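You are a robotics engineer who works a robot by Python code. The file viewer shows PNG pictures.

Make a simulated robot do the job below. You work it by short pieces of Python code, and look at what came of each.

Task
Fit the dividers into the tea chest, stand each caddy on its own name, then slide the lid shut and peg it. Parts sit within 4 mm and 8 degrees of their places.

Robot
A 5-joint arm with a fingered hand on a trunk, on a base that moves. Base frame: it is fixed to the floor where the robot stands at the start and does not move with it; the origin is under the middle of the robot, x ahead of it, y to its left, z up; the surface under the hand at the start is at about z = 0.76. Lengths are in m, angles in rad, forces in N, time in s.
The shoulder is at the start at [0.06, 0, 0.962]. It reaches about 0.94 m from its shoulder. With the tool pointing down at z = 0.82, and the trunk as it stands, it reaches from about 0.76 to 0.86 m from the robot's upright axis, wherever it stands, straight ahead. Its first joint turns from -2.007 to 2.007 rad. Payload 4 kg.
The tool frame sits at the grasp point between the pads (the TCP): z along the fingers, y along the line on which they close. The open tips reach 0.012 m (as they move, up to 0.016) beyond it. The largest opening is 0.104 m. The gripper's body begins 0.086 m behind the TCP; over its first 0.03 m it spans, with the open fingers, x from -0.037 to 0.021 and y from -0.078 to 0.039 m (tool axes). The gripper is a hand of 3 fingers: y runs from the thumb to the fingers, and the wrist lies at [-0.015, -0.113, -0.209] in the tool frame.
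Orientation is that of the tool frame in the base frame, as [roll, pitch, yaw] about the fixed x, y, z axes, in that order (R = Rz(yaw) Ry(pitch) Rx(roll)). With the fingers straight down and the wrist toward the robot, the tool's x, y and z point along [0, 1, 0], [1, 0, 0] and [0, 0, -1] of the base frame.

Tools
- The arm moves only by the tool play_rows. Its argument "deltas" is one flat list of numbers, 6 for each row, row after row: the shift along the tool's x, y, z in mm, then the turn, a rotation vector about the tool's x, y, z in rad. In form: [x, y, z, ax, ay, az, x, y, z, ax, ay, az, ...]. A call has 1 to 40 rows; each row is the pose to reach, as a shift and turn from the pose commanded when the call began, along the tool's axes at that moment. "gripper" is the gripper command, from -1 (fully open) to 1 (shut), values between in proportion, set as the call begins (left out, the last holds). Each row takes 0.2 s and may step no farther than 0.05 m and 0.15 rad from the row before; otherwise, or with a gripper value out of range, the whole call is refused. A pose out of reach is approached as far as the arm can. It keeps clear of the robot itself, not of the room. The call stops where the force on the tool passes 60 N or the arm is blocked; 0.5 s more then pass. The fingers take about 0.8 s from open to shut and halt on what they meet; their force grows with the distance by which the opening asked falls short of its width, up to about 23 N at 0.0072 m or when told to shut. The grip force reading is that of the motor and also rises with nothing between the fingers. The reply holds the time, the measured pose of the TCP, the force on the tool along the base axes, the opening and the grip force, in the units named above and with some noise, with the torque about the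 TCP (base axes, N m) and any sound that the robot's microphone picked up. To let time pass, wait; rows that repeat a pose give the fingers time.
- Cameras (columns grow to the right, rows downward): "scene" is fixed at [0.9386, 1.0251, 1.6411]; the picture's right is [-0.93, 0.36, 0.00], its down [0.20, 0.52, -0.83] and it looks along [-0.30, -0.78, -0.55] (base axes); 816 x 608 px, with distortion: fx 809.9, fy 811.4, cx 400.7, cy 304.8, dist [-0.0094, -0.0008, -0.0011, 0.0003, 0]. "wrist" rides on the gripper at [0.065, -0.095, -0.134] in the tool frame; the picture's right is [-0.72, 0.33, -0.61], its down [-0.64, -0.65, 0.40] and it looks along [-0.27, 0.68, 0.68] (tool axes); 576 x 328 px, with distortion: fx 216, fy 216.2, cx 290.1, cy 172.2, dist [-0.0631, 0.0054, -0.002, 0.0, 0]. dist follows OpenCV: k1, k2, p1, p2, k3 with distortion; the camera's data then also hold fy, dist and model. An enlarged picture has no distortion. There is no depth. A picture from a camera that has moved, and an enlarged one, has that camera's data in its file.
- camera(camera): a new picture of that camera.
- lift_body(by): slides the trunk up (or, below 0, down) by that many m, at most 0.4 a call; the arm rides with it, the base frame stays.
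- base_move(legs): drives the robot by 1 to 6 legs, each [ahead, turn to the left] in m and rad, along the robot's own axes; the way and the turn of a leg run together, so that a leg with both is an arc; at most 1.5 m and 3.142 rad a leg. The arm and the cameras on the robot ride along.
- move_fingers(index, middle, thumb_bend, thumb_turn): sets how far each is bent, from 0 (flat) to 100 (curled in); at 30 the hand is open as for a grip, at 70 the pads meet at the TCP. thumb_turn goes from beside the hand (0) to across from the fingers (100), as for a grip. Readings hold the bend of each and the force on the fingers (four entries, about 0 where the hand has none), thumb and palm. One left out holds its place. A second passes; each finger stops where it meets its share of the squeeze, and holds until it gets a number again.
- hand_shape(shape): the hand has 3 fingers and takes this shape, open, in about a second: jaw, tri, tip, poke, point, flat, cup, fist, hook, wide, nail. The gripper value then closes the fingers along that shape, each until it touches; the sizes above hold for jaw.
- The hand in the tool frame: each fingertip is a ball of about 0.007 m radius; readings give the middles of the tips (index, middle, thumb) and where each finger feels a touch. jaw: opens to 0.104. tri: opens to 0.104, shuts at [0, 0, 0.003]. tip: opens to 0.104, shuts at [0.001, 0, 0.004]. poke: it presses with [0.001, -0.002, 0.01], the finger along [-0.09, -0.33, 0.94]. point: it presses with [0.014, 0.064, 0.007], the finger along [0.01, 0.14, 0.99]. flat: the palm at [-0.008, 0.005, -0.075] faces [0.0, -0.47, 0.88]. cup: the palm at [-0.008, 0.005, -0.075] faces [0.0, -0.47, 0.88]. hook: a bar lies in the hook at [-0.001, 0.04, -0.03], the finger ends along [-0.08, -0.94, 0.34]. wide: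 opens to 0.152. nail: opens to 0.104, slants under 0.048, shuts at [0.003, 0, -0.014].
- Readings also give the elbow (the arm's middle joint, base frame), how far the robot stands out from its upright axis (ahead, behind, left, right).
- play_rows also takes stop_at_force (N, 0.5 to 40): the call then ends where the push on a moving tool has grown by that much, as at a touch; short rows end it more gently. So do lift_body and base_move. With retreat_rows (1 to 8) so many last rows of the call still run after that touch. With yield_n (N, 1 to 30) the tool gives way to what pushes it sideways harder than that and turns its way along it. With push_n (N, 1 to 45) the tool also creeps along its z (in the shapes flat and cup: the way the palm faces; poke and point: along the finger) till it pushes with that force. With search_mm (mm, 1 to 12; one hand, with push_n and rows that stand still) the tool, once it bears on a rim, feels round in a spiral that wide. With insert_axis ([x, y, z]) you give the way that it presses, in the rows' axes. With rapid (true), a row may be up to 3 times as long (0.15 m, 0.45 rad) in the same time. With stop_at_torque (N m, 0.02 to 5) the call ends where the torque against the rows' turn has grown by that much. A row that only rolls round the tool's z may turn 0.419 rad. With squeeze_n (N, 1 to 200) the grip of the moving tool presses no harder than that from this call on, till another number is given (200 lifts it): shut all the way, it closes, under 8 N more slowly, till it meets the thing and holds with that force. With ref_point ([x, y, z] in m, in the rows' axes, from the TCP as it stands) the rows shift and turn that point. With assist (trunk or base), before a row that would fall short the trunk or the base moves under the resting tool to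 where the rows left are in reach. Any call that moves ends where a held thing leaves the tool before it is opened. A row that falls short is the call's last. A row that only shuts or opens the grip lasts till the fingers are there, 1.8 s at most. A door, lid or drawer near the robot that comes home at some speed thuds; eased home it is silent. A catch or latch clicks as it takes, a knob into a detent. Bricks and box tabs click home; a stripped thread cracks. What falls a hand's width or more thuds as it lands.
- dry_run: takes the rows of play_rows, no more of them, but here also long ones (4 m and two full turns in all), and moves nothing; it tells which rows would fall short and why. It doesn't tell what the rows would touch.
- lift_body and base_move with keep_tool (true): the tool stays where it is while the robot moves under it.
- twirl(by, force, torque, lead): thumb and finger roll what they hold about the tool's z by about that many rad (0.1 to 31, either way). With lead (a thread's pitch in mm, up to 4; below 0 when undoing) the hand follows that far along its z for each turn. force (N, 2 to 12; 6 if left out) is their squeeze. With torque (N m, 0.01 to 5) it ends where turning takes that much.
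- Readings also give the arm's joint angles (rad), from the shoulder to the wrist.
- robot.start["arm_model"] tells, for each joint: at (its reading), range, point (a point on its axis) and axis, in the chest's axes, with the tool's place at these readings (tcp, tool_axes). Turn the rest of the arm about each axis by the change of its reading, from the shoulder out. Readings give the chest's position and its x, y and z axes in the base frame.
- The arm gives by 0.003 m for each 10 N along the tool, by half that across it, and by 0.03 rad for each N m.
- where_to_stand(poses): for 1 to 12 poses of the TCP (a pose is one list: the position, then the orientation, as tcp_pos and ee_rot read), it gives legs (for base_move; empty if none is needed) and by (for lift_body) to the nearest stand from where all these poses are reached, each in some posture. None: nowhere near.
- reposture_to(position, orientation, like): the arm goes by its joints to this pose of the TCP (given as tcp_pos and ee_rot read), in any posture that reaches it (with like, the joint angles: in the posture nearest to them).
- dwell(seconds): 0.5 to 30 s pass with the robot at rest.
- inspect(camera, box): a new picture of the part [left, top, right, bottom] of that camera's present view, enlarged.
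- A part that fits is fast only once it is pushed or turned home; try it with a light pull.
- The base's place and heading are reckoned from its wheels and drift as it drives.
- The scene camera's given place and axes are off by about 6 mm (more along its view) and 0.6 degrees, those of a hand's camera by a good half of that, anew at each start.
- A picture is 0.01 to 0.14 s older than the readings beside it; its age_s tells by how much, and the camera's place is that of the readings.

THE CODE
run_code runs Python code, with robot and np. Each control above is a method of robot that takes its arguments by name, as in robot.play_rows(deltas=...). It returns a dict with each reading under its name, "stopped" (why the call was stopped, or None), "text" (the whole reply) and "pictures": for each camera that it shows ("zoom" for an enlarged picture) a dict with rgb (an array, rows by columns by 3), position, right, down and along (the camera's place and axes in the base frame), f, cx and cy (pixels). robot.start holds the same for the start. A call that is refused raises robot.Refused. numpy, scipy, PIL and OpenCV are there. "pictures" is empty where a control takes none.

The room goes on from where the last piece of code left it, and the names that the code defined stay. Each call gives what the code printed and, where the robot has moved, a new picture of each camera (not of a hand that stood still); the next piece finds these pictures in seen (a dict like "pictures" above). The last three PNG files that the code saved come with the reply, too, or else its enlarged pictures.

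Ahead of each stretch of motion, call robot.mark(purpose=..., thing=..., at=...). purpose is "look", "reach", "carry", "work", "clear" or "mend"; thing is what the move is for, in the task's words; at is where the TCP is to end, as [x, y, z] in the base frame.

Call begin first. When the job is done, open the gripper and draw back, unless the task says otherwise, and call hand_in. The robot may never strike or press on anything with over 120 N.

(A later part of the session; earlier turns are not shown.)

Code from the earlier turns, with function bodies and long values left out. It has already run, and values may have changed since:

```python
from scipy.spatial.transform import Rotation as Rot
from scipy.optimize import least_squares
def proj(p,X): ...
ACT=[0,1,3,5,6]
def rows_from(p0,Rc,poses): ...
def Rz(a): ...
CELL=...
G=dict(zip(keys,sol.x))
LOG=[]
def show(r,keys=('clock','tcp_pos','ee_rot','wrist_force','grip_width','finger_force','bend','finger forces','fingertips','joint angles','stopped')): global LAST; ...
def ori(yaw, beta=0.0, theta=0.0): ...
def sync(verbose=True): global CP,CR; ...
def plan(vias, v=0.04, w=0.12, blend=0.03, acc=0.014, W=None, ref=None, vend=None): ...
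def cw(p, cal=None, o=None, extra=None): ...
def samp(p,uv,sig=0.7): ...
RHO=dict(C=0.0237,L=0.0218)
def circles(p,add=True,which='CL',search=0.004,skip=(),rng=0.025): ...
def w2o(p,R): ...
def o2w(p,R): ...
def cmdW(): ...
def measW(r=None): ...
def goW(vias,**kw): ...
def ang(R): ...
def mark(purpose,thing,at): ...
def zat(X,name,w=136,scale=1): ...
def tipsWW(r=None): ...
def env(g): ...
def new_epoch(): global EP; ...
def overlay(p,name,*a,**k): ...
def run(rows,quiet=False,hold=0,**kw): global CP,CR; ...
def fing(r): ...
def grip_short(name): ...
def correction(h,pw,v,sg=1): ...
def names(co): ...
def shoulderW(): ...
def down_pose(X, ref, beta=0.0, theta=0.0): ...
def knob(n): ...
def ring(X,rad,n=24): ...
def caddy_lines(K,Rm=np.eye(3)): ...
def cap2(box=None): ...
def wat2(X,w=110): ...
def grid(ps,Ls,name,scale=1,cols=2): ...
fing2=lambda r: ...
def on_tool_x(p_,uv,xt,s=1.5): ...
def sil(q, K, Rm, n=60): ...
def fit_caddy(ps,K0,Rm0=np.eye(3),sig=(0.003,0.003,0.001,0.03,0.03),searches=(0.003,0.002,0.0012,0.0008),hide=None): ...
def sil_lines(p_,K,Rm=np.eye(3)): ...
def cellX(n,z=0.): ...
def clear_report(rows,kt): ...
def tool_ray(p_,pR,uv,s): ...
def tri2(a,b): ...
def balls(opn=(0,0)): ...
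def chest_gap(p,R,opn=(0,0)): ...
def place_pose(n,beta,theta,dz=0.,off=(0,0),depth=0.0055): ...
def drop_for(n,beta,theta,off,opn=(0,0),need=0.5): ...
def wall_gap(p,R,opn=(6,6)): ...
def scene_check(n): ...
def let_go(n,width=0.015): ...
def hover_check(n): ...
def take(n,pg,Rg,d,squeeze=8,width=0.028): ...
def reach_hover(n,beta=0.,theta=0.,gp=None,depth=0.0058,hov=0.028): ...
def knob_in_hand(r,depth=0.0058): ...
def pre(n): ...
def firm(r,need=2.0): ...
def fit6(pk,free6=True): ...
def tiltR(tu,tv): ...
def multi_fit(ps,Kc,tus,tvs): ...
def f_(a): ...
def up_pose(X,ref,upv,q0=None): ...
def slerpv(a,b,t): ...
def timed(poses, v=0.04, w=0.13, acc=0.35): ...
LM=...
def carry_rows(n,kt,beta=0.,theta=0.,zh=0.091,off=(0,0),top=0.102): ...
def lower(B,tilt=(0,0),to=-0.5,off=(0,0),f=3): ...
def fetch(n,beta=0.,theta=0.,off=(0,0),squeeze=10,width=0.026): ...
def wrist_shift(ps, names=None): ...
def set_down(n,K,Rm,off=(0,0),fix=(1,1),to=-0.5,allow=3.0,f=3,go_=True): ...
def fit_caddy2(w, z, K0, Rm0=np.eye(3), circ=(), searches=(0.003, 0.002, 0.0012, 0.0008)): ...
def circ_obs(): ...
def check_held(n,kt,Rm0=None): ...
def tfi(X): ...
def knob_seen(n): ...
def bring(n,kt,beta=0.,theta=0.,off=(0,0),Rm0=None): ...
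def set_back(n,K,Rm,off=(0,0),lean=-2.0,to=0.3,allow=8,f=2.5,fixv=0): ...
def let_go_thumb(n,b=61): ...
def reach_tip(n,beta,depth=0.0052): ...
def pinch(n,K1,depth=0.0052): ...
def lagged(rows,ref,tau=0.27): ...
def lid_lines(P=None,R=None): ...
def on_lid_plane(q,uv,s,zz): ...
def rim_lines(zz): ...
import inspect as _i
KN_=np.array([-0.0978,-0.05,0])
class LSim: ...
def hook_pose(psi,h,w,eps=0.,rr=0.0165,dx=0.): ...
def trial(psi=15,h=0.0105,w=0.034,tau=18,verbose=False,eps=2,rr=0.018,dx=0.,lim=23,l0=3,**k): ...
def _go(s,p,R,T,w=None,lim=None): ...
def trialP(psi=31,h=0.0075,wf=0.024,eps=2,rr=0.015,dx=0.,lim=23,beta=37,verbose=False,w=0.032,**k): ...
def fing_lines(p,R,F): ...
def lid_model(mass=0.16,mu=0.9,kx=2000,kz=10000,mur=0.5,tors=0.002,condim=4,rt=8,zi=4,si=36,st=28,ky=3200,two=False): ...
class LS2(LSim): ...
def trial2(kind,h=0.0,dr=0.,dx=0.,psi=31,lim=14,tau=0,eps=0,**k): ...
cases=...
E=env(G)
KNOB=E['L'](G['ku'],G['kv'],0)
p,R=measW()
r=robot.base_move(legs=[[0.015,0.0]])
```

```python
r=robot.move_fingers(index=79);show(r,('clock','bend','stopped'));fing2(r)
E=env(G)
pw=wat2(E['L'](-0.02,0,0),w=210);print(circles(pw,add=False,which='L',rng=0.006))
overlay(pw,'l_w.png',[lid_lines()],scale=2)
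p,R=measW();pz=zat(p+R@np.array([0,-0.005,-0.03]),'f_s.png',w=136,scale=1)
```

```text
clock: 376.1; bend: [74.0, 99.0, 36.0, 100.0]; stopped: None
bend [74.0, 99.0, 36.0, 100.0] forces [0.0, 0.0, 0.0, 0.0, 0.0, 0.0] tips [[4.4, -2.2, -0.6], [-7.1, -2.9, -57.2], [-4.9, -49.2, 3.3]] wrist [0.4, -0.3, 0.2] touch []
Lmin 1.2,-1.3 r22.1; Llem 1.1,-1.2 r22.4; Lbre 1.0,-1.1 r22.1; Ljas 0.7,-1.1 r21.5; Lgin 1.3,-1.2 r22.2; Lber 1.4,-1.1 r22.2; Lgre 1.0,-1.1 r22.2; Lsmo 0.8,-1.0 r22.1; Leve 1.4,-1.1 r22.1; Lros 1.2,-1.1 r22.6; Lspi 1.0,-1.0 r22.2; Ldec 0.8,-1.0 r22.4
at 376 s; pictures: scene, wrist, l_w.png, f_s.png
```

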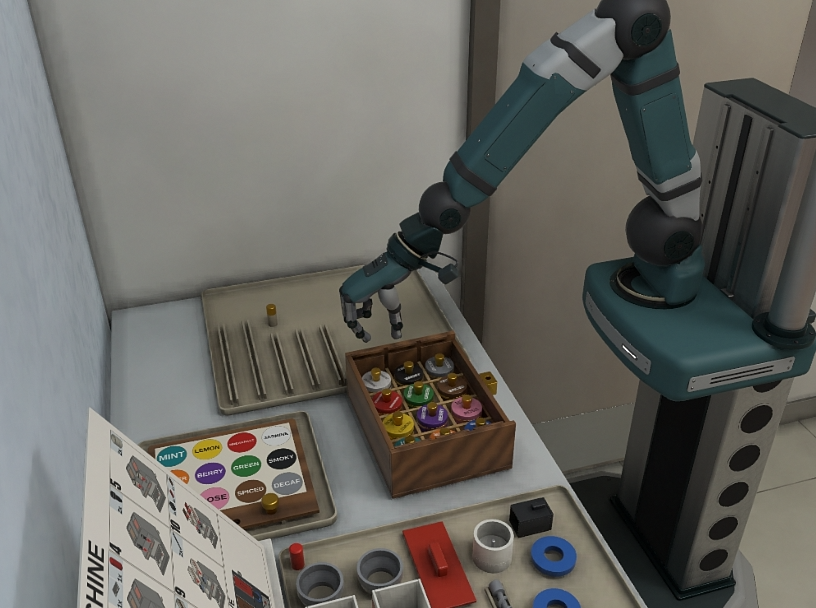

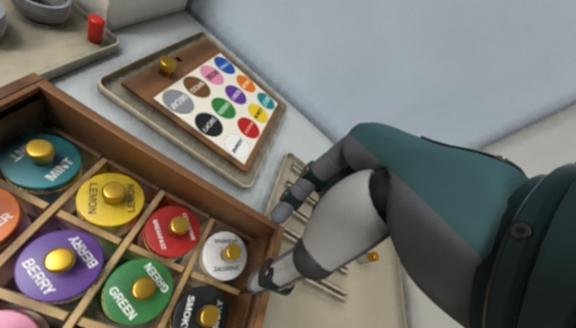

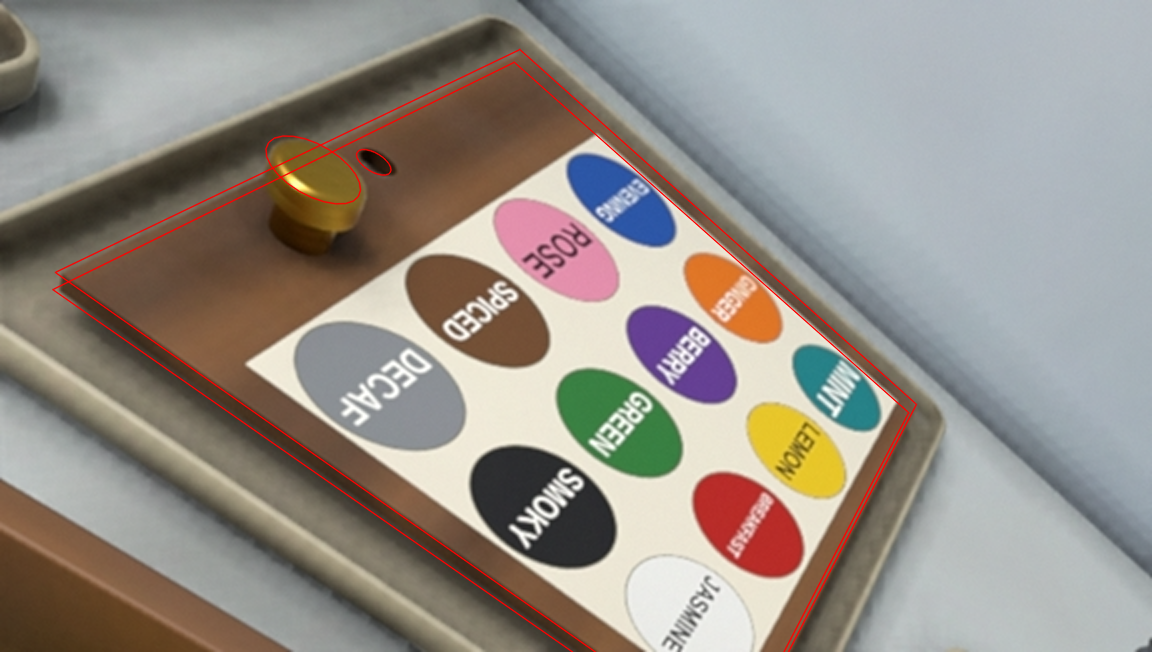

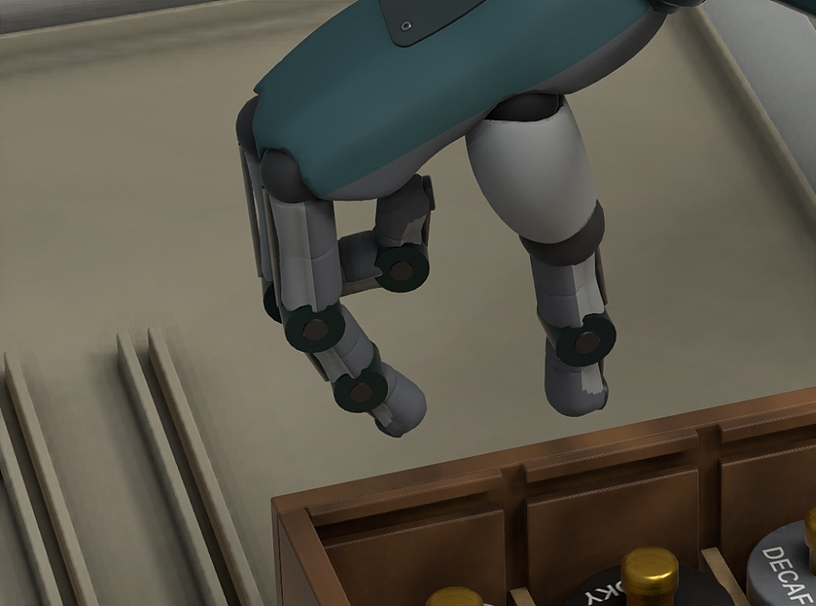

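```python
_src=_i.getsource(lid_model).replace('two=False):','two=False,xt=0.):').replace('T_=[((0,0,3),rt),(tuple(d2),8.5)','T_=[((xt,0,3),rt),(tuple(d2+[xt,0,0]),8.5)').replace('def lid_model','def lid_model')
exec(_src)
def trial3(h=0.0,dr=0.,dx=0.,psi=31,lim=14,eps=0,xt=0.,zi=-0.6,h0=0.008,r0=0.015,**k):
    yi=-0.002;off=np.arctan2(0.5-xt,33)
    R=Rot.from_rotvec(np.radians(eps)*np.array([1.,0,0])).as_matrix()@ori(np.radians(psi)-off,np.radians(37),0)
    X=KN_+(r0+dr)*np.array([np.cos(np.radians(psi)),np.sin(np.radians(psi)),0])+[0,0,h0+h];p=X-R@np.array([0.0005+dx,yi,zi/1000])
    back=0.005*np.array([np.cos(np.radians(psi)),np.sin(np.radians(psi)),0])
    s=LS2(p+back,R,yi,yi-0.047,zi=zi,si=50,st=12,xt=xt,**k);s.go(p,R,0.4)
    s.go(s.p,R,1.3,lim=lim);s.go(s.p+[0,0,0.1],R,1.5);s.go(s.p,R,2);Rl=s.d.xmat[1].reshape(3,3);s.yaw=np.degrees(np.arctan2(Rl[1,0],Rl[0,0]));return s
for kw in cases+[dict(dx=-0.0025),dict(psi=38),dict(tors=0.0007)]:
    print('%-16s'%str(kw),' | '.join((lambda s:s.brief()+' y%.0f'%s.yaw)(trial3(xt=xt,zi=zi,h0=h0,**kw)) for xt,zi,h0 in [(0,-0.6,0.008),(-7.5,-0.6,0.008),(0,-3,0.0088)]))
```

```text
{}               u  0.8 v  0.3 (14.9,8.1) (17.6,28.0) y0 | u  1.9 v -3.9 (14.9,8.1) (17.9,27.7) y6 | u  0.7 v  0.2 (16.1,8.9) (18.3,27.2) y0
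{'h': 0.002}     u -0.3 v -0.9 (16.7,9.5) (15.1,29.9) y0 | u  0.8 v -5.3 (16.7,9.5) (15.5,29.7) y7 | u  0.9 v  0.1 (17.8,10.8) (16.6,29.0) y0
{'h': 0.004}     u -3.5 v -2.4 (18.0,11.4) (8.7,30.6) y1 | u -6.0 v -8.3 (17.8,10.9) (8.0,30.6) y13 | u  0.6 v -0.4 (18.4,12.5) (14.6,30.1) y0
{'h': -0.002}    u  0.3 v -0.2 (15.6,8.5) (16.9,28.8) y0 | u  2.2 v -5.6 (15.7,8.6) (17.2,28.5) y5 | u  1.6 v  0.8 (15.1,8.2) (19.1,25.6) y0
{'dr': 0.002}    u -0.7 v -0.8 (15.1,8.2) (16.7,29.0) y0 | u  1.1 v -6.1 (15.2,8.3) (17.0,28.6) y6 | u  0.4 v -0.0 (16.3,9.1) (18.0,27.6) y0
{'dr': -0.002}   u  0.9 v  0.3 (14.9,8.1) (17.7,28.0) y0 | u  1.9 v -3.9 (14.9,8.1) (18.0,27.7) y6 | u  0.7 v  0.2 (16.1,8.9) (18.3,27.2) y0
{'dx': 0.0025}   u  0.6 v  0.6 (14.9,8.1) (17.8,27.9) y-0 | u  1.7 v -3.3 (14.8,8.1) (18.0,27.6) y5 | u  0.5 v  0.7 (16.1,8.9) (18.4,27.1) y-0
{'psi': 22}      u  0.1 v  1.8 (14.9,8.1) (17.6,28.0) y-1 | u  1.0 v -2.8 (14.9,8.1) (17.9,27.7) y4 | u  0.1 v  2.2 (16.2,9.0) (18.3,27.2) y-2
{'mu': 0.7}      u  0.8 v  0.3 (14.9,8.1) (17.7,28.0) y0 | u  1.9 v -3.9 (14.9,8.1) (17.9,27.7) y6 | u  0.6 v  0.1 (16.1,8.9) (18.3,27.2) y0
{'mass': 0.24}   u  2.4 v  1.2 (15.2,8.3) (17.9,27.8) y0 | u  4.3 v -3.5 (15.2,8.3) (18.2,27.4) y4 | u  2.8 v  1.5 (16.6,9.3) (18.5,26.9) y0
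{'mass': 0.1}    u -0.1 v -0.2 (14.7,8.0) (17.5,28.2) y0 | u  1.1 v -5.0 (14.7,8.0) (17.7,27.9) y6 | u -1.8 v -1.4 (15.3,8.4) (18.0,27.6) y0
{'condim': 3}    u  0.9 v  0.2 (14.9,8.1) (17.6,28.1) y0 | u  0.6 v -1.9 (14.9,8.1) (17.9,27.7) y8 | u-15.5 v 38.0 (16.0,8.8) (18.2,27.4) y27
{'lim': 22}      u  0.4 v -0.1 (14.7,8.0) (17.5,28.0) y0 | u  2.0 v-11.4 (14.7,8.1) (17.7,27.8) y15 | u -2.1 v -1.8 (15.1,8.3) (17.9,27.6) y1
{'lim': 9}       u  1.6 v  0.8 (15.3,8.2) (17.8,28.0) y0 | u  2.8 v -1.7 (15.3,8.3) (18.1,27.6) y2 | u  2.6 v  1.4 (16.8,9.5) (18.5,27.0) y0
{'kx': 1000}     u  1.0 v  0.0 (14.9,8.1) (17.6,28.1) y1 | u  3.1 v-15.9 (14.9,8.1) (17.8,27.8) y21 | u  1.0 v -0.2 (16.2,8.9) (18.3,27.2) y1
{'dx': -0.0025}  u  1.1 v -0.2 (14.8,8.1) (17.8,27.9) y1 | u  2.3 v -6.0 (14.8,8.1) (17.9,27.8) y7 | u  1.0 v -0.3 (16.1,8.9) (18.4,27.1) y1
{'psi': 38}      u  1.8 v -0.9 (14.8,8.0) (17.6,28.0) y1 | u  3.6 v -5.7 (14.8,8.1) (17.9,27.7) y7 | u  1.4 v -1.3 (16.0,8.8) (18.2,27.3) y2
{'tors': 0.0007} u  0.8 v  0.3 (14.9,8.1) (17.6,28.1) y0 | u  2.0 v -4.3 (14.9,8.1) (17.9,27.7) y7 | u  0.8 v  0.2 (16.1,8.9) (18.3,27.2) y0
at 376 s; pictures: none, as the robot has not moved
```

```python
r=robot.move_fingers(thumb_turn=94);show(r,('clock','bend','stopped'));fing2(r)
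```

```text
clock: 377.3; bend: [76.0, 99.0, 37.0, 96.0]; stopped: None
bend [76.0, 99.0, 37.0, 96.0] forces [0.0, 0.1, 0.0, 0.0, 0.0, 0.1] tips [[4.1, -6.3, -5.1], [-7.1, -2.9, -57.2], [5.8, -51.2, 3.1]] wrist [-0.3, 1.2, -0.1] touch []
at 377 s; pictures: scene, wrist
```

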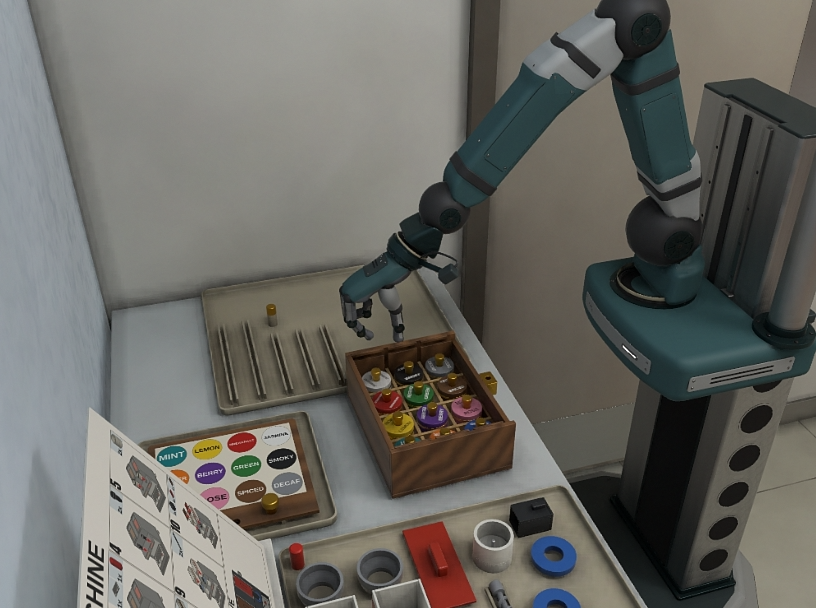

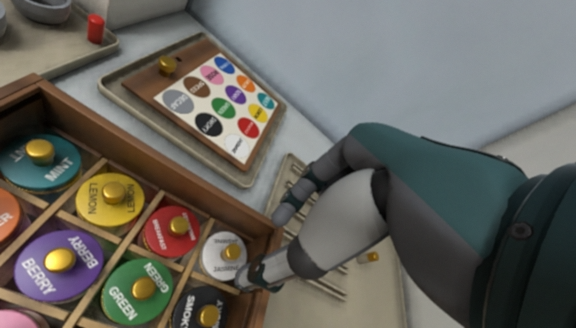

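```python
E=env(G);KNOB=E['L'](G['ku'],G['kv'],0)+np.array([0.001,-0.001,0])
PSI=G['lyaw']+np.radians(30);HD=np.array([np.cos(PSI),np.sin(PSI),0]);RG=ori(PSI,np.radians(37),0);IT=np.array([0.0043,-0.0022,-0.0006])
Xpre=KNOB+HD*0.023+[0,0,0.030]
p0,R0_=cmdW();Rm=R0_@Rot.from_rotvec(Rot.from_matrix(R0_.T@RG).as_rotvec()*0.5).as_matrix()
Xm=np.array([0.765,0.135,0.892])
vias=[(Xm-Rm@IT,Rm),(Xpre+[0,0,0.025]-RG@IT,RG),(Xpre-RG@IT,RG)]
rows=plan([w2o(*v) for v in vias],v=0.04,w=0.13,blend=0.05,acc=0.012,vend=0.006,ref=IT)
for r_ in rows:
    p,R=o2w(*r_[:2]);print(np.round(p+R@IT,3),np.round(p+R@np.array([0.005,-0.051,0.003]),3),np.round(ang(R),1),np.round(r_[2][ACT],2))
print(robot.dry_run(deltas=rows_from(CP,CR,[(p,R) for p,R,*_ in rows]))['text'][:700])
```

```text
[0.644 0.053 0.904] [0.596 0.064 0.898] [-11.9  -2.4   1.7] [0.08 0.22 2.22 0.01 0.05]
[0.66  0.064 0.902] [0.613 0.077 0.899] [-14.3   0.3   4.3] [0.06 0.27 2.14 0.09 0.13]
[0.685 0.081 0.9  ] [0.639 0.097 0.901] [-18.5   4.8   7.5] [0.03 0.34 2.02 0.21 0.24]
[0.713 0.1   0.897] [0.669 0.12  0.903] [-24.1  10.5  10. ] [-0.    0.44  1.86  0.35  0.38]
[0.741 0.119 0.894] [0.699 0.142 0.904] [-30.4  16.3  11.3] [-0.03  0.54  1.69  0.51  0.51]
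[0.766 0.136 0.888] [0.727 0.163 0.902] [-37.1  21.9  11.1] [-0.06  0.64  1.52  0.66  0.65]
[0.787 0.152 0.877] [0.753 0.181 0.896] [-43.9  26.9   9.7] [-0.08  0.75  1.35  0.8   0.78]
[0.806 0.166 0.865] [0.777 0.198 0.887] [-50.4  31.    7.5] [-0.1   0.87  1.17  0.94  0.9 ]
[0.823 0.178 0.854] [0.798 0.213 0.878] [-55.8  33.9   5. ] [-0.12  0.99  0.98  1.08  1.01]
[0.837 0.189 0.845] [0.816 0.225 0.87 ] [-60.2  35.6   2.7] [-0.13  1.1   0.78  1.2   1.1 ]
[0.848 0.197 0.837] [0.83  0.234 0.863] [-63.6  36.7   0.8] [-0.15  1.22  0.57  1.34  1.17]
[0.852 0.2   0.826] [0.835 0.238 0.853] [-64.9  37.    0. ] [-0.15  1.31  0.44  1.4   1.2 ]
[0.852 0.201 0.815] [0.836 0.238 0.841] [-65.  37.  -0.] [-0.15  1.32  0.44  1.38  1.2 ]
[0.852 0.201 0.809] [0.836 0.238 0.836] [-65.  37.  -0.] [-0.15  1.33  0.44  1.37  1.2 ]
every row is in reach
fingertips at the last pose, as now bent (base frame): [[0.859, 0.205, 0.815], [0.863, 0.169, 0.854], [0.842, 0.242, 0.835]]
at 377 s; pictures: scene, wrist
```

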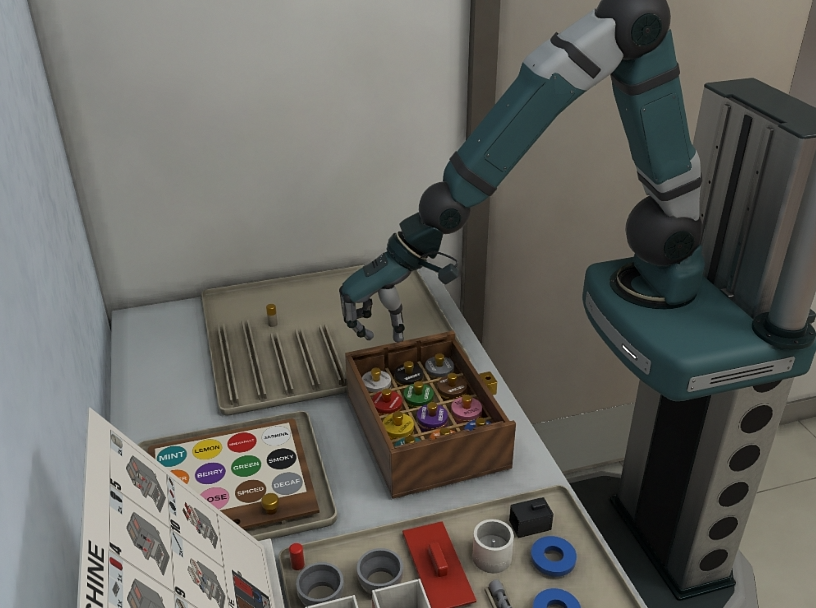

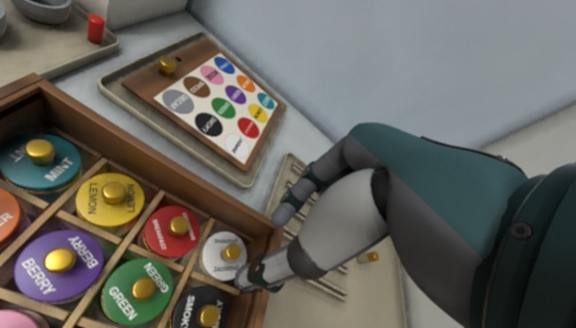

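```python
mark('reach','lid',KNOB+HD*0.015+[0,0,0.008]-RG@IT)
r=run(rows,squeeze_n=14);fing2(r)
pz=zat(KNOB+[0,0,0.03],'k_s.png',w=136)
pw=cap2();overlay(pw,'k_w0.png',[lid_lines()],scale=2)
pw=wat2(KNOB+[0,0,0.015],w=130);overlay(pw,'k_w.png',[np.concatenate([ring(KNOB+[0,0,z_],r_) for z_,r_ in((0,0.008),(0.014,0.012),(0.023,0.012))])],tips=cmdW()[0]+np.array(r['fingertips'])@cmdW()[1].T,scale=2)
```

```text
clock: 380.5; wrist_force: [-0.7, -0.3, -0.3]; grip_width: 0.0281; finger_force: 0.1; stopped: None
   at [0.8491 0.197  0.8062] [-64.5932  36.9324   0.    ]
bend [79.0, 99.0, 36.0, 95.0] forces [0.1, 0.0, 0.1, 0.0, 0.0, 0.0] tips [[5.1, -11.9, -12.2], [-7.1, -2.9, -57.2], [9.0, -49.7, 2.0]] wrist [-0.7, -0.3, -0.3] touch []
at 381 s; pictures: scene, wrist, k_s.png, k_w0.png, k_w.png
```

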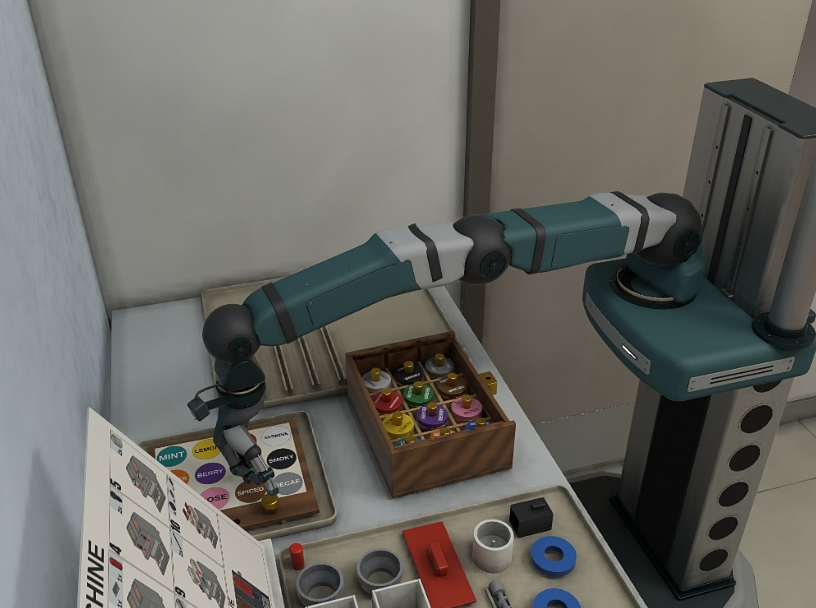

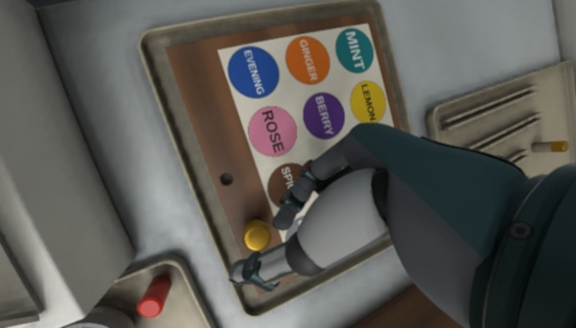

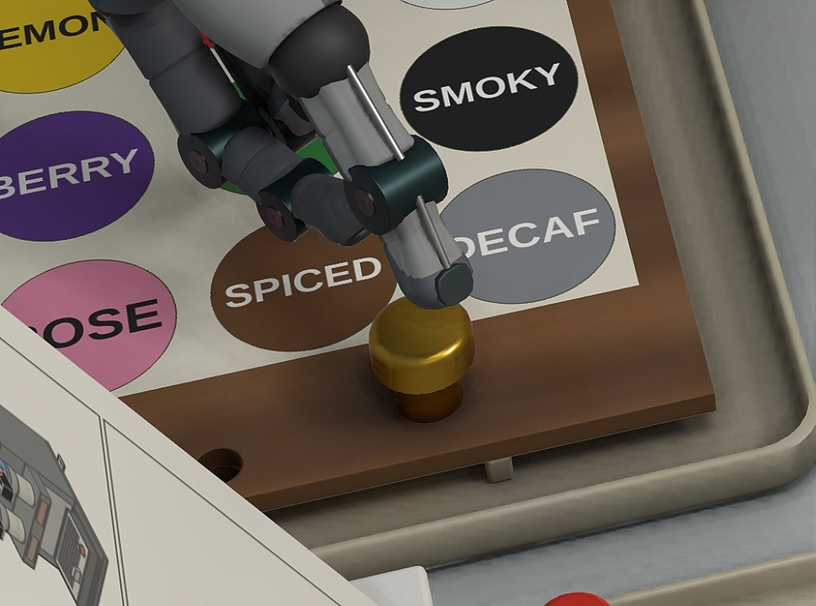

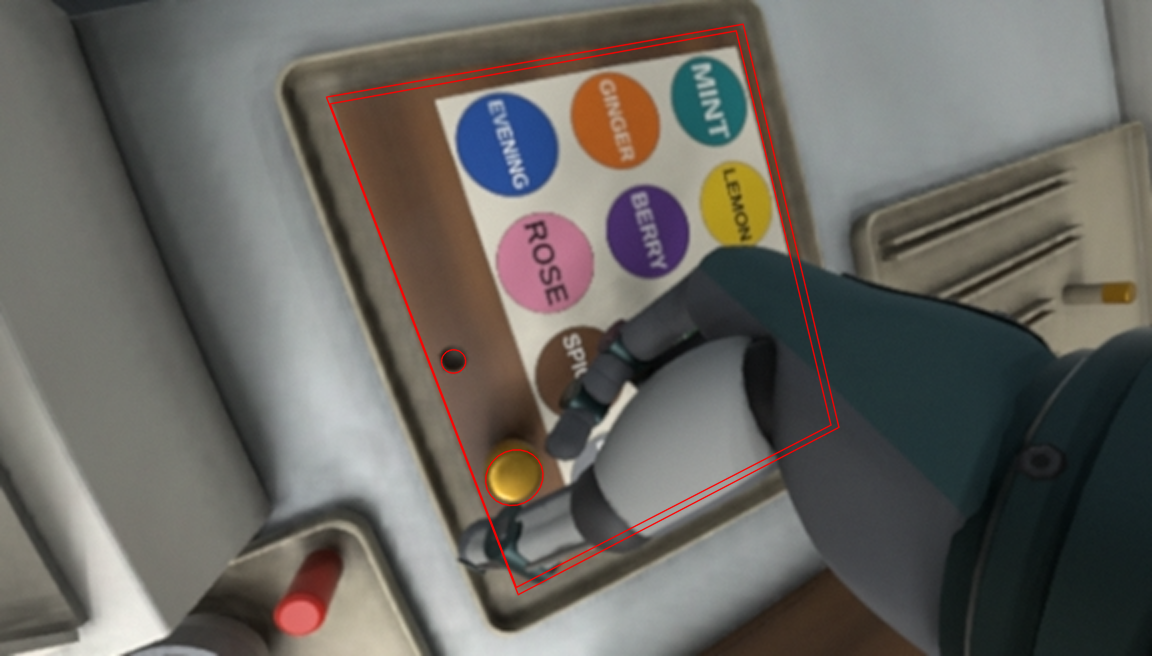

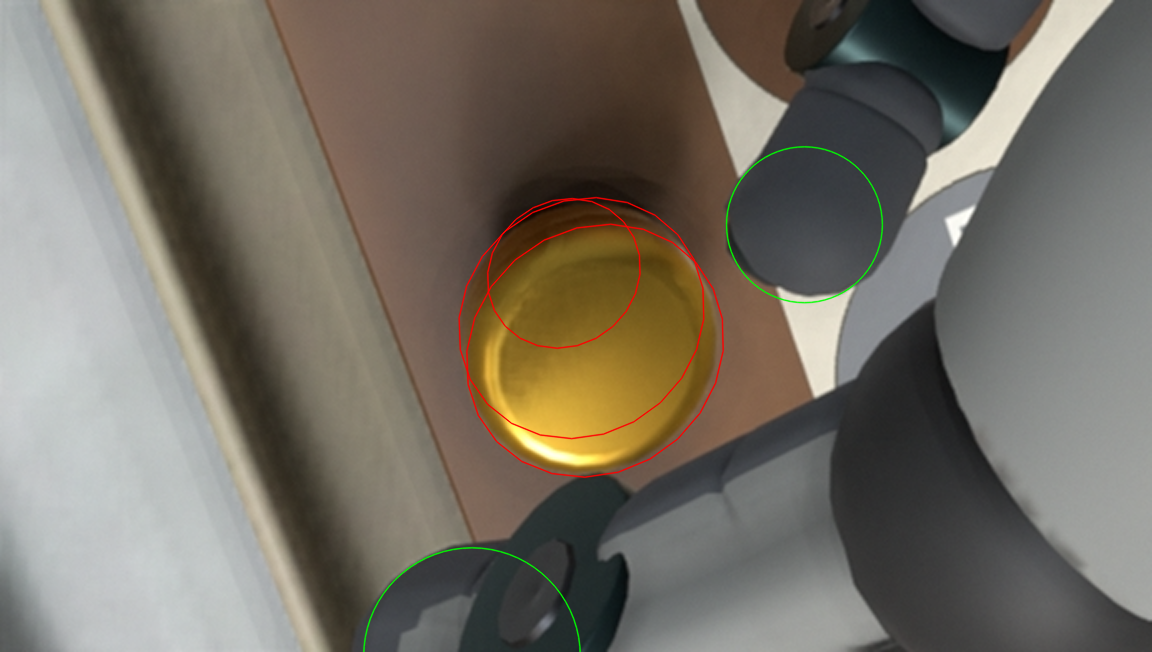

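```python
r=robot.move_fingers(index=74.2,thumb_turn=96.2);show(r,('clock','bend','stopped'));fing2(r)
pw=cap2([200,20,400,190]);print(circles(pw,add=False,which='L',rng=0.004))
K0=E['L'](G['ku'],G['kv'],0)
def knob_lines(K,rn=0.008,rh=0.0115,z1=0.014,z2=0.023): return np.concatenate([ring(K+[0,0,z_],r_) for z_,r_ in((0,rn),(z1,rh),(z2,rh))])
pz=zat(K0+[0,0,0.02],'k_s.png',w=90);overlay(pz,'k_s.png',[knob_lines(K0)],tips=tipsWW(),scale=1.8)
pw=wat2(KNOB+[0,0,0.02],w=150);overlay(pw,'k_w.png',[knob_lines(K0)],tips=cmdW()[0]+np.array(r['fingertips'])@cmdW()[1].T,scale=2)
print(cmdW()[0],measW()[0],ang(cmdW()[1]),ang(measW()[1]))
```

```text
clock: 381.7; bend: [74.0, 99.0, 39.0, 96.0]; stopped: None
bend [74.0, 99.0, 39.0, 96.0] forces [0.0, 0.1, 0.1, 0.0, 0.0, 0.0] tips [[4.8, -2.9, -1.6], [-7.1, -2.9, -57.2], [5.9, -50.1, 3.1]] wrist [-0.6, -0.6, 1.5] touch []
Lmin -0.4,-1.0 r22.2; Llem -0.3,-0.7 r22.4; Lgin -0.1,-1.0 r22.3; Lber 0.0,-0.7 r22.2; Leve 0.2,-1.1 r22.2; Lros 0.3,-0.8 r22.5
[0.8491 0.1975 0.8073] [0.8494 0.1969 0.8066] [-64.957   36.9993  -0.0003] [-64.6505  36.9324   0.0573]
at 382 s; pictures: scene, wrist, k_s.png, k_w.png
```

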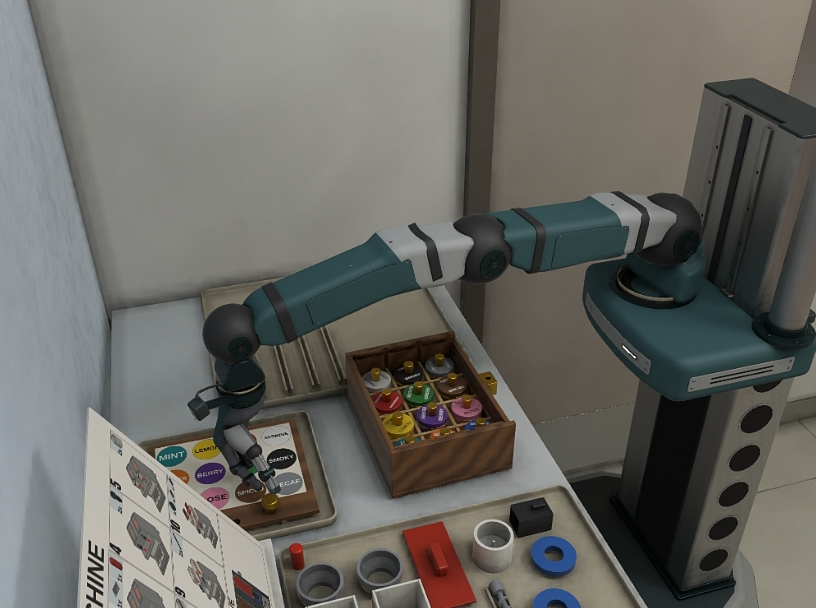

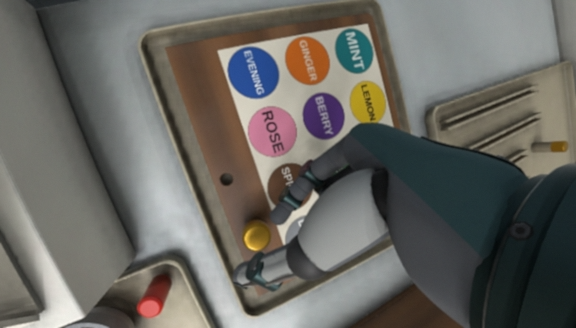

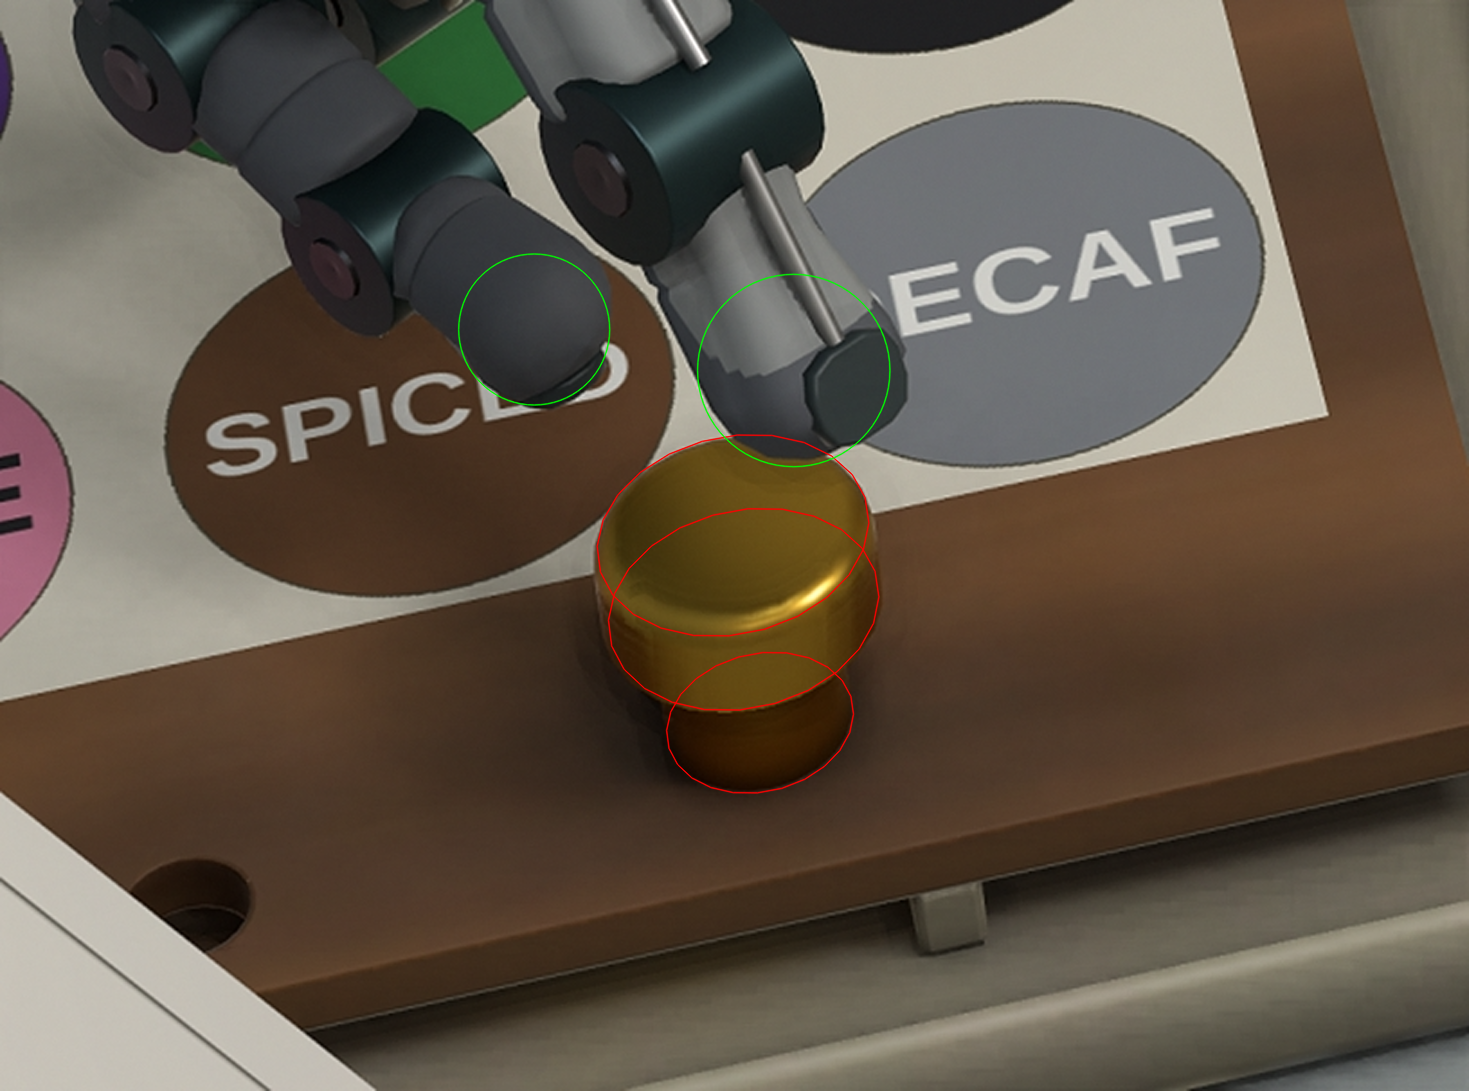

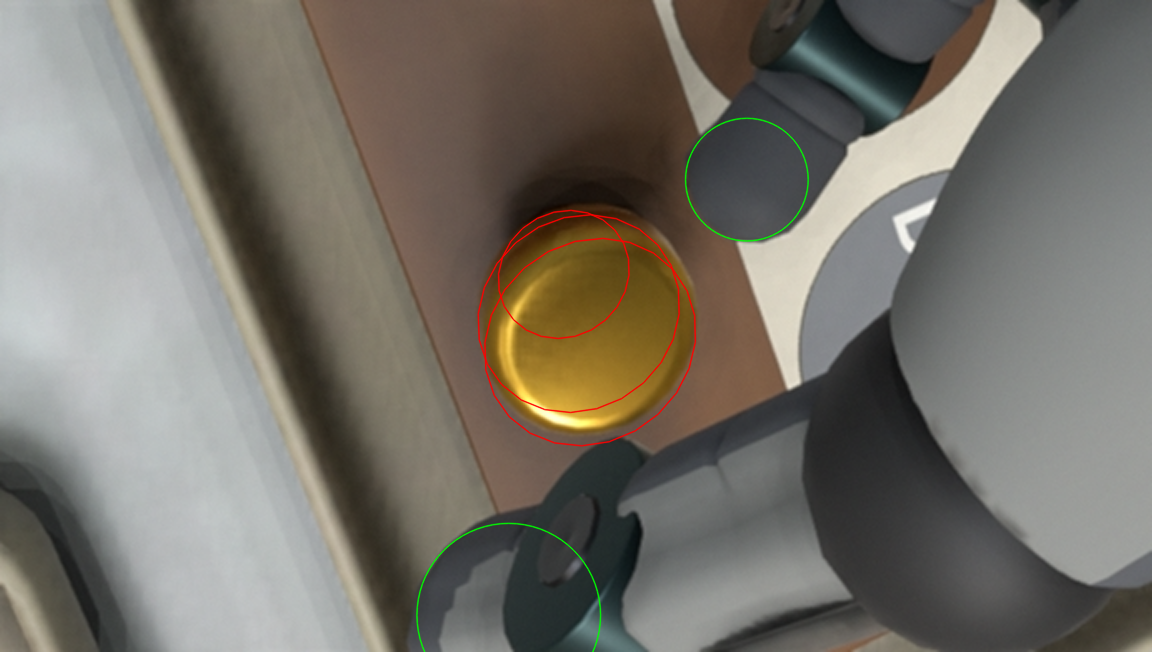

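```python
IT=np.array([0.0051,-0.0029,-0.0016])
Xa=KNOB+HD*0.0225+[0,0,0.0083];Xb=KNOB+HD*0.0146+[0,0,0.0083]
r=goW([(Xa-RG@IT,RG),(Xb-RG@IT,RG)],pk=dict(v=0.008,acc=0.004,vend=0.0015,blend=0.002,ref=IT));fing2(r)
pw=cap2([200,20,400,190]);print(circles(pw,add=False,which='L',rng=0.004))
pz=zat(K0+[0,0,0.02],'k_s.png',w=136);overlay(pz,'k_s.png',[knob_lines(K0)],tips=tipsWW(),scale=1.6)
pw=wat2(KNOB+[0,0,0.02],w=150);overlay(pw,'k_w.png',[knob_lines(KNOB)],tips=cmdW()[0]+np.array(r['fingertips'])@cmdW()[1].T,scale=2)
print((tipsWW()-KNOB)@Rz(PSI)*1000)
```

```text
clock: 383.4; wrist_force: [-0.7, 0.6, -0.9]; grip_width: 0.0334; finger_force: 0.2; stopped: None
   at [0.8452 0.2059 0.7841] [-65.1088  36.9897   0.0573]
bend [74.0, 99.0, 39.0, 96.0] forces [0.1, 0.0, 0.0, 0.0, 0.1, 0.0] tips [[4.8, -2.0, -1.5], [-7.1, -2.9, -57.2], [5.9, -50.1, 3.1]] wrist [-0.7, 0.6, -0.9] touch []
Lmin 0.9,-0.4 r22.2; Llem 0.9,-0.7 r22.4; Lbre 1.1,-1.1 r21.9; Lgin 0.8,-0.4 r22.3; Lber 0.8,-0.6 r22.2; Leve 0.6,-0.5 r22.2; Lros 0.7,-0.7 r22.5
[[ 14.4436   0.5385   7.4032]
 [ 47.2061 -11.4934  52.4227]
 [-26.7406   1.7224  32.6704]]
at 383 s; pictures: scene, wrist, k_s.png, k_w.png
```

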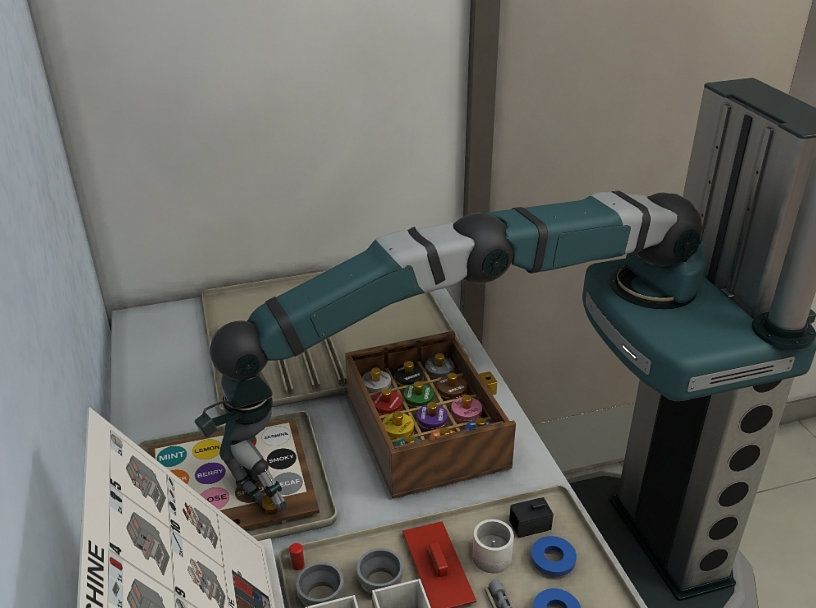

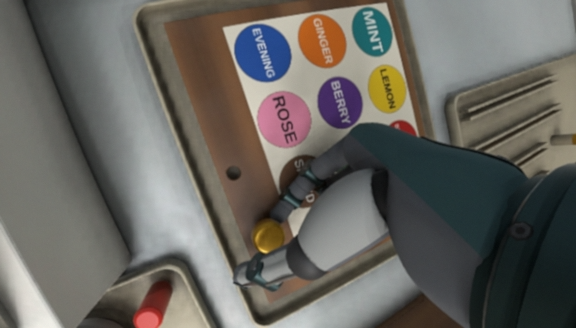

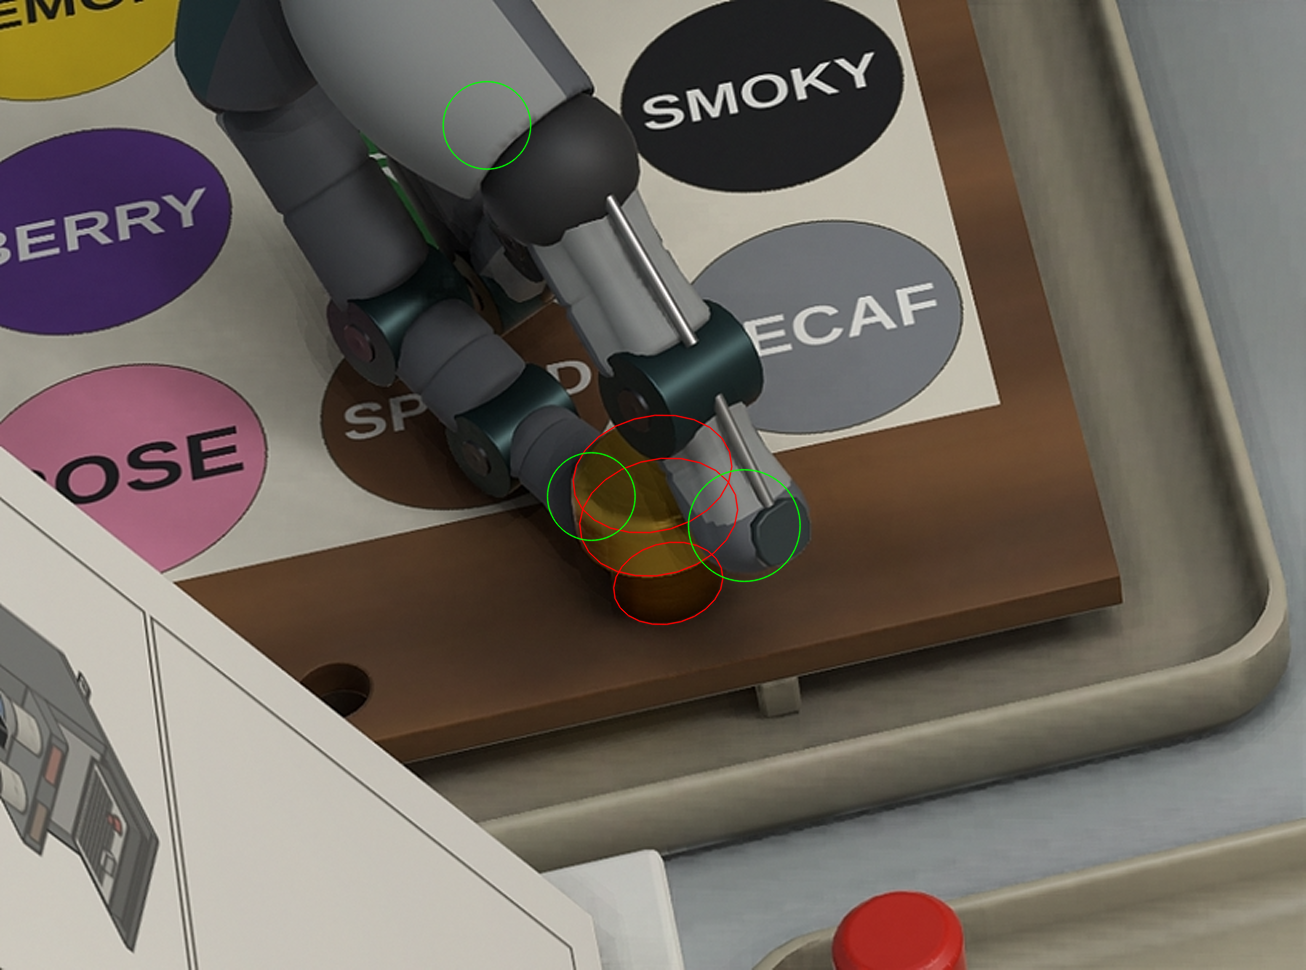

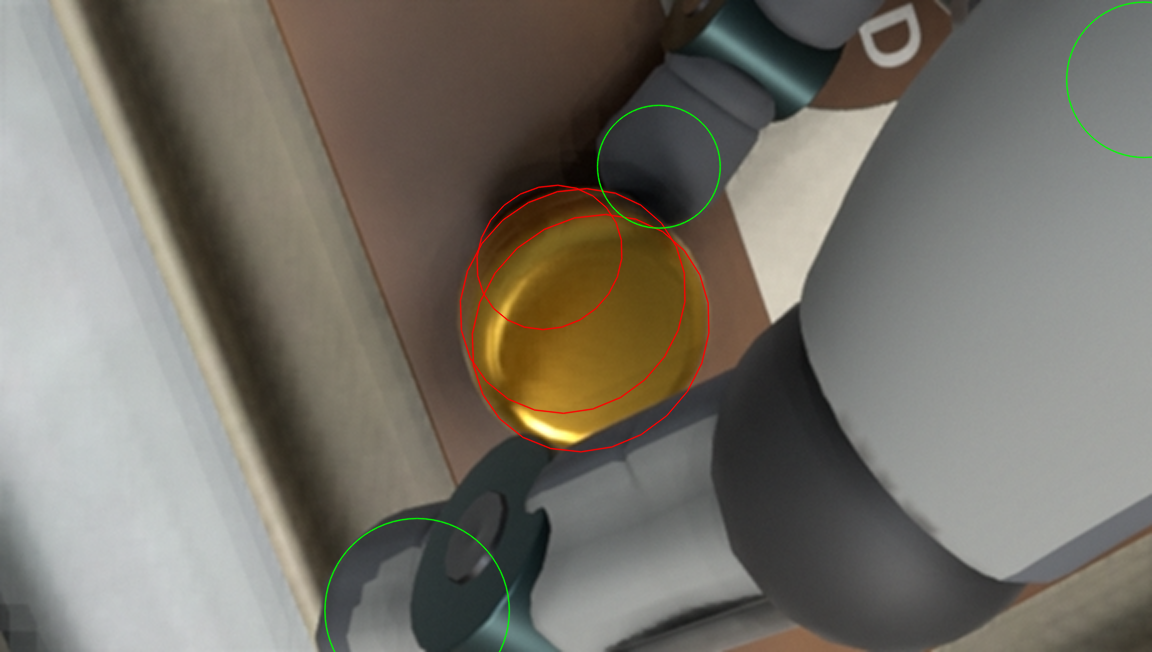

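```python
r=robot.move_fingers(thumb_bend=64);show(r,('clock','mean force','torque','finger_force','stopped'));fing2(r)
def lidfit(ps,P0=None,R0_=None,verbose=True):
    # lid pose from its printed circles in pictures ps (iterated on the lid's own plane)
    P=np.array([G['lx'],G['ly'],G['lz']]) if P0 is None else P0.copy();R=Rz(G['lyaw']) if R0_ is None else R0_.copy()
    an=np.linspace(0,2*np.pi,72,endpoint=False);d=np.stack([np.cos(an),np.sin(an),0*an],1);rho=0.0222
    for sr in (0.006,0.004,0.002,0.0012):
        dat=[]
        for p in ps:
            q=cw(p)
            for n,(a,b) in CELL.items():
                X=np.array([a*G['lp'],b*G['lp'],0]);rr=rho+np.linspace(-min(sr,0.006),min(sr,0.004),31);pts=X+d[:,None]*rr[None,:,None]
                I=samp(p,proj(q,pts.reshape(-1,3)@R.T+P).reshape(72,31,2));g=np.linalg.norm(np.gradient(I,axis=1),axis=2);ok=~np.isnan(g).any(1)
                outer=np.nan_to_num(I[:,-1]);ok&=(outer.min(1)>0.55*np.nanmax(np.nan_to_num(I)))|(sr>0.003)
                g=np.nan_to_num(g);k=g.argmax(1);wt=np.clip(g/(g.max(1,keepdims=True)+1e-9)-0.6,0,None)*(np.abs(np.arange(31)[None]-k[:,None])<6);re_=(wt*rr).sum(1)/(wt.sum(1)+1e-9)
                if ok.sum()<25: continue
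                W_=(X+d*re_[:,None])[ok]@R.T+P;v=W_-q['position'];dat.append((q['position'],v/np.linalg.norm(v,axis=1)[:,None],X))
        def f(a):
            Rn=Rot.from_rotvec(a[3:6]).as_matrix()@R;Pn=P+a[:3];out=[]
            for o,v,X in dat:
                ol=(o-Pn)@Rn;vl=v@Rn;h=ol-vl*(ol[2]/vl[:,2])[:,None];out.append(np.linalg.norm(h-X,axis=1)-rho)
            return np.concatenate(out)
        s=least_squares(f,np.zeros(6),loss='cauchy',f_scale=max(sr/8,0.0002),x_scale=1e-3);P=P+s.x[:3];R=Rot.from_rotvec(s.x[3:6]).as_matrix()@R
    if verbose: print('lid',np.round(P,4),'yaw,pitch,roll',np.round(np.degrees(Rot.from_matrix(R).as_euler('ZYX')),2),'inliers',int((np.abs(s.fun)<0.0004).sum()),'of',len(s.fun))
    return P,R
pl=cap2([190,0,430,165]);LP,LR=lidfit([pl]);overlay(pl,'l_w.png',[lid_lines(LP,LR)],scale=1.5)
KL=np.array([G['ku'],G['kv'],0]);print((cmdW()[0]+np.array(r['fingertips'])@cmdW()[1].T-LP-LR@KL)@LR@Rz(np.radians(30))*1000)
pz=zat(K0+[0,0,0.02],'k_s.png',w=136);overlay(pz,'k_s.png',[knob_lines(K0)],tips=tipsWW(),scale=1.4)
pw=wat2(KNOB+[0,0,0.02],w=150);overlay(pw,'k_w.png',[knob_lines(KNOB)],tips=cmdW()[0]+np.array(r['fingertips'])@cmdW()[1].T,scale=1.5)
```

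```text
clock: 384.7; mean force: [-0.21, 0.86, 2.76]; torque: [-0.01, -0.05, 0.04]; finger_force: 10.0; stopped: None
bend [73.0, 99.0, 57.0, 99.0] forces [8.1, 0.1, 0.0, 0.1, 11.2, 0.1] tips [[6.5, 0.0, -0.1], [-7.1, -2.9, -57.2], [2.9, -31.1, 4.3]] wrist [-0.9, 1.4, 3.6] touch [[5.1, -2.1, 4.1], None, [2.9, -28.1, 1.8]]
lid [0.8857 0.1162 0.7769] yaw,pitch,roll [-94.32  -0.02  -0.17] inliers 451 of 460
[[ 12.2592   2.3997   7.4194]
 [ 44.0976 -11.6874  54.7655]
 [-15.2827  -0.9395  22.5793]]
at 385 s; pictures: scene, wrist, l_w.png, k_s.png, k_w.png
```

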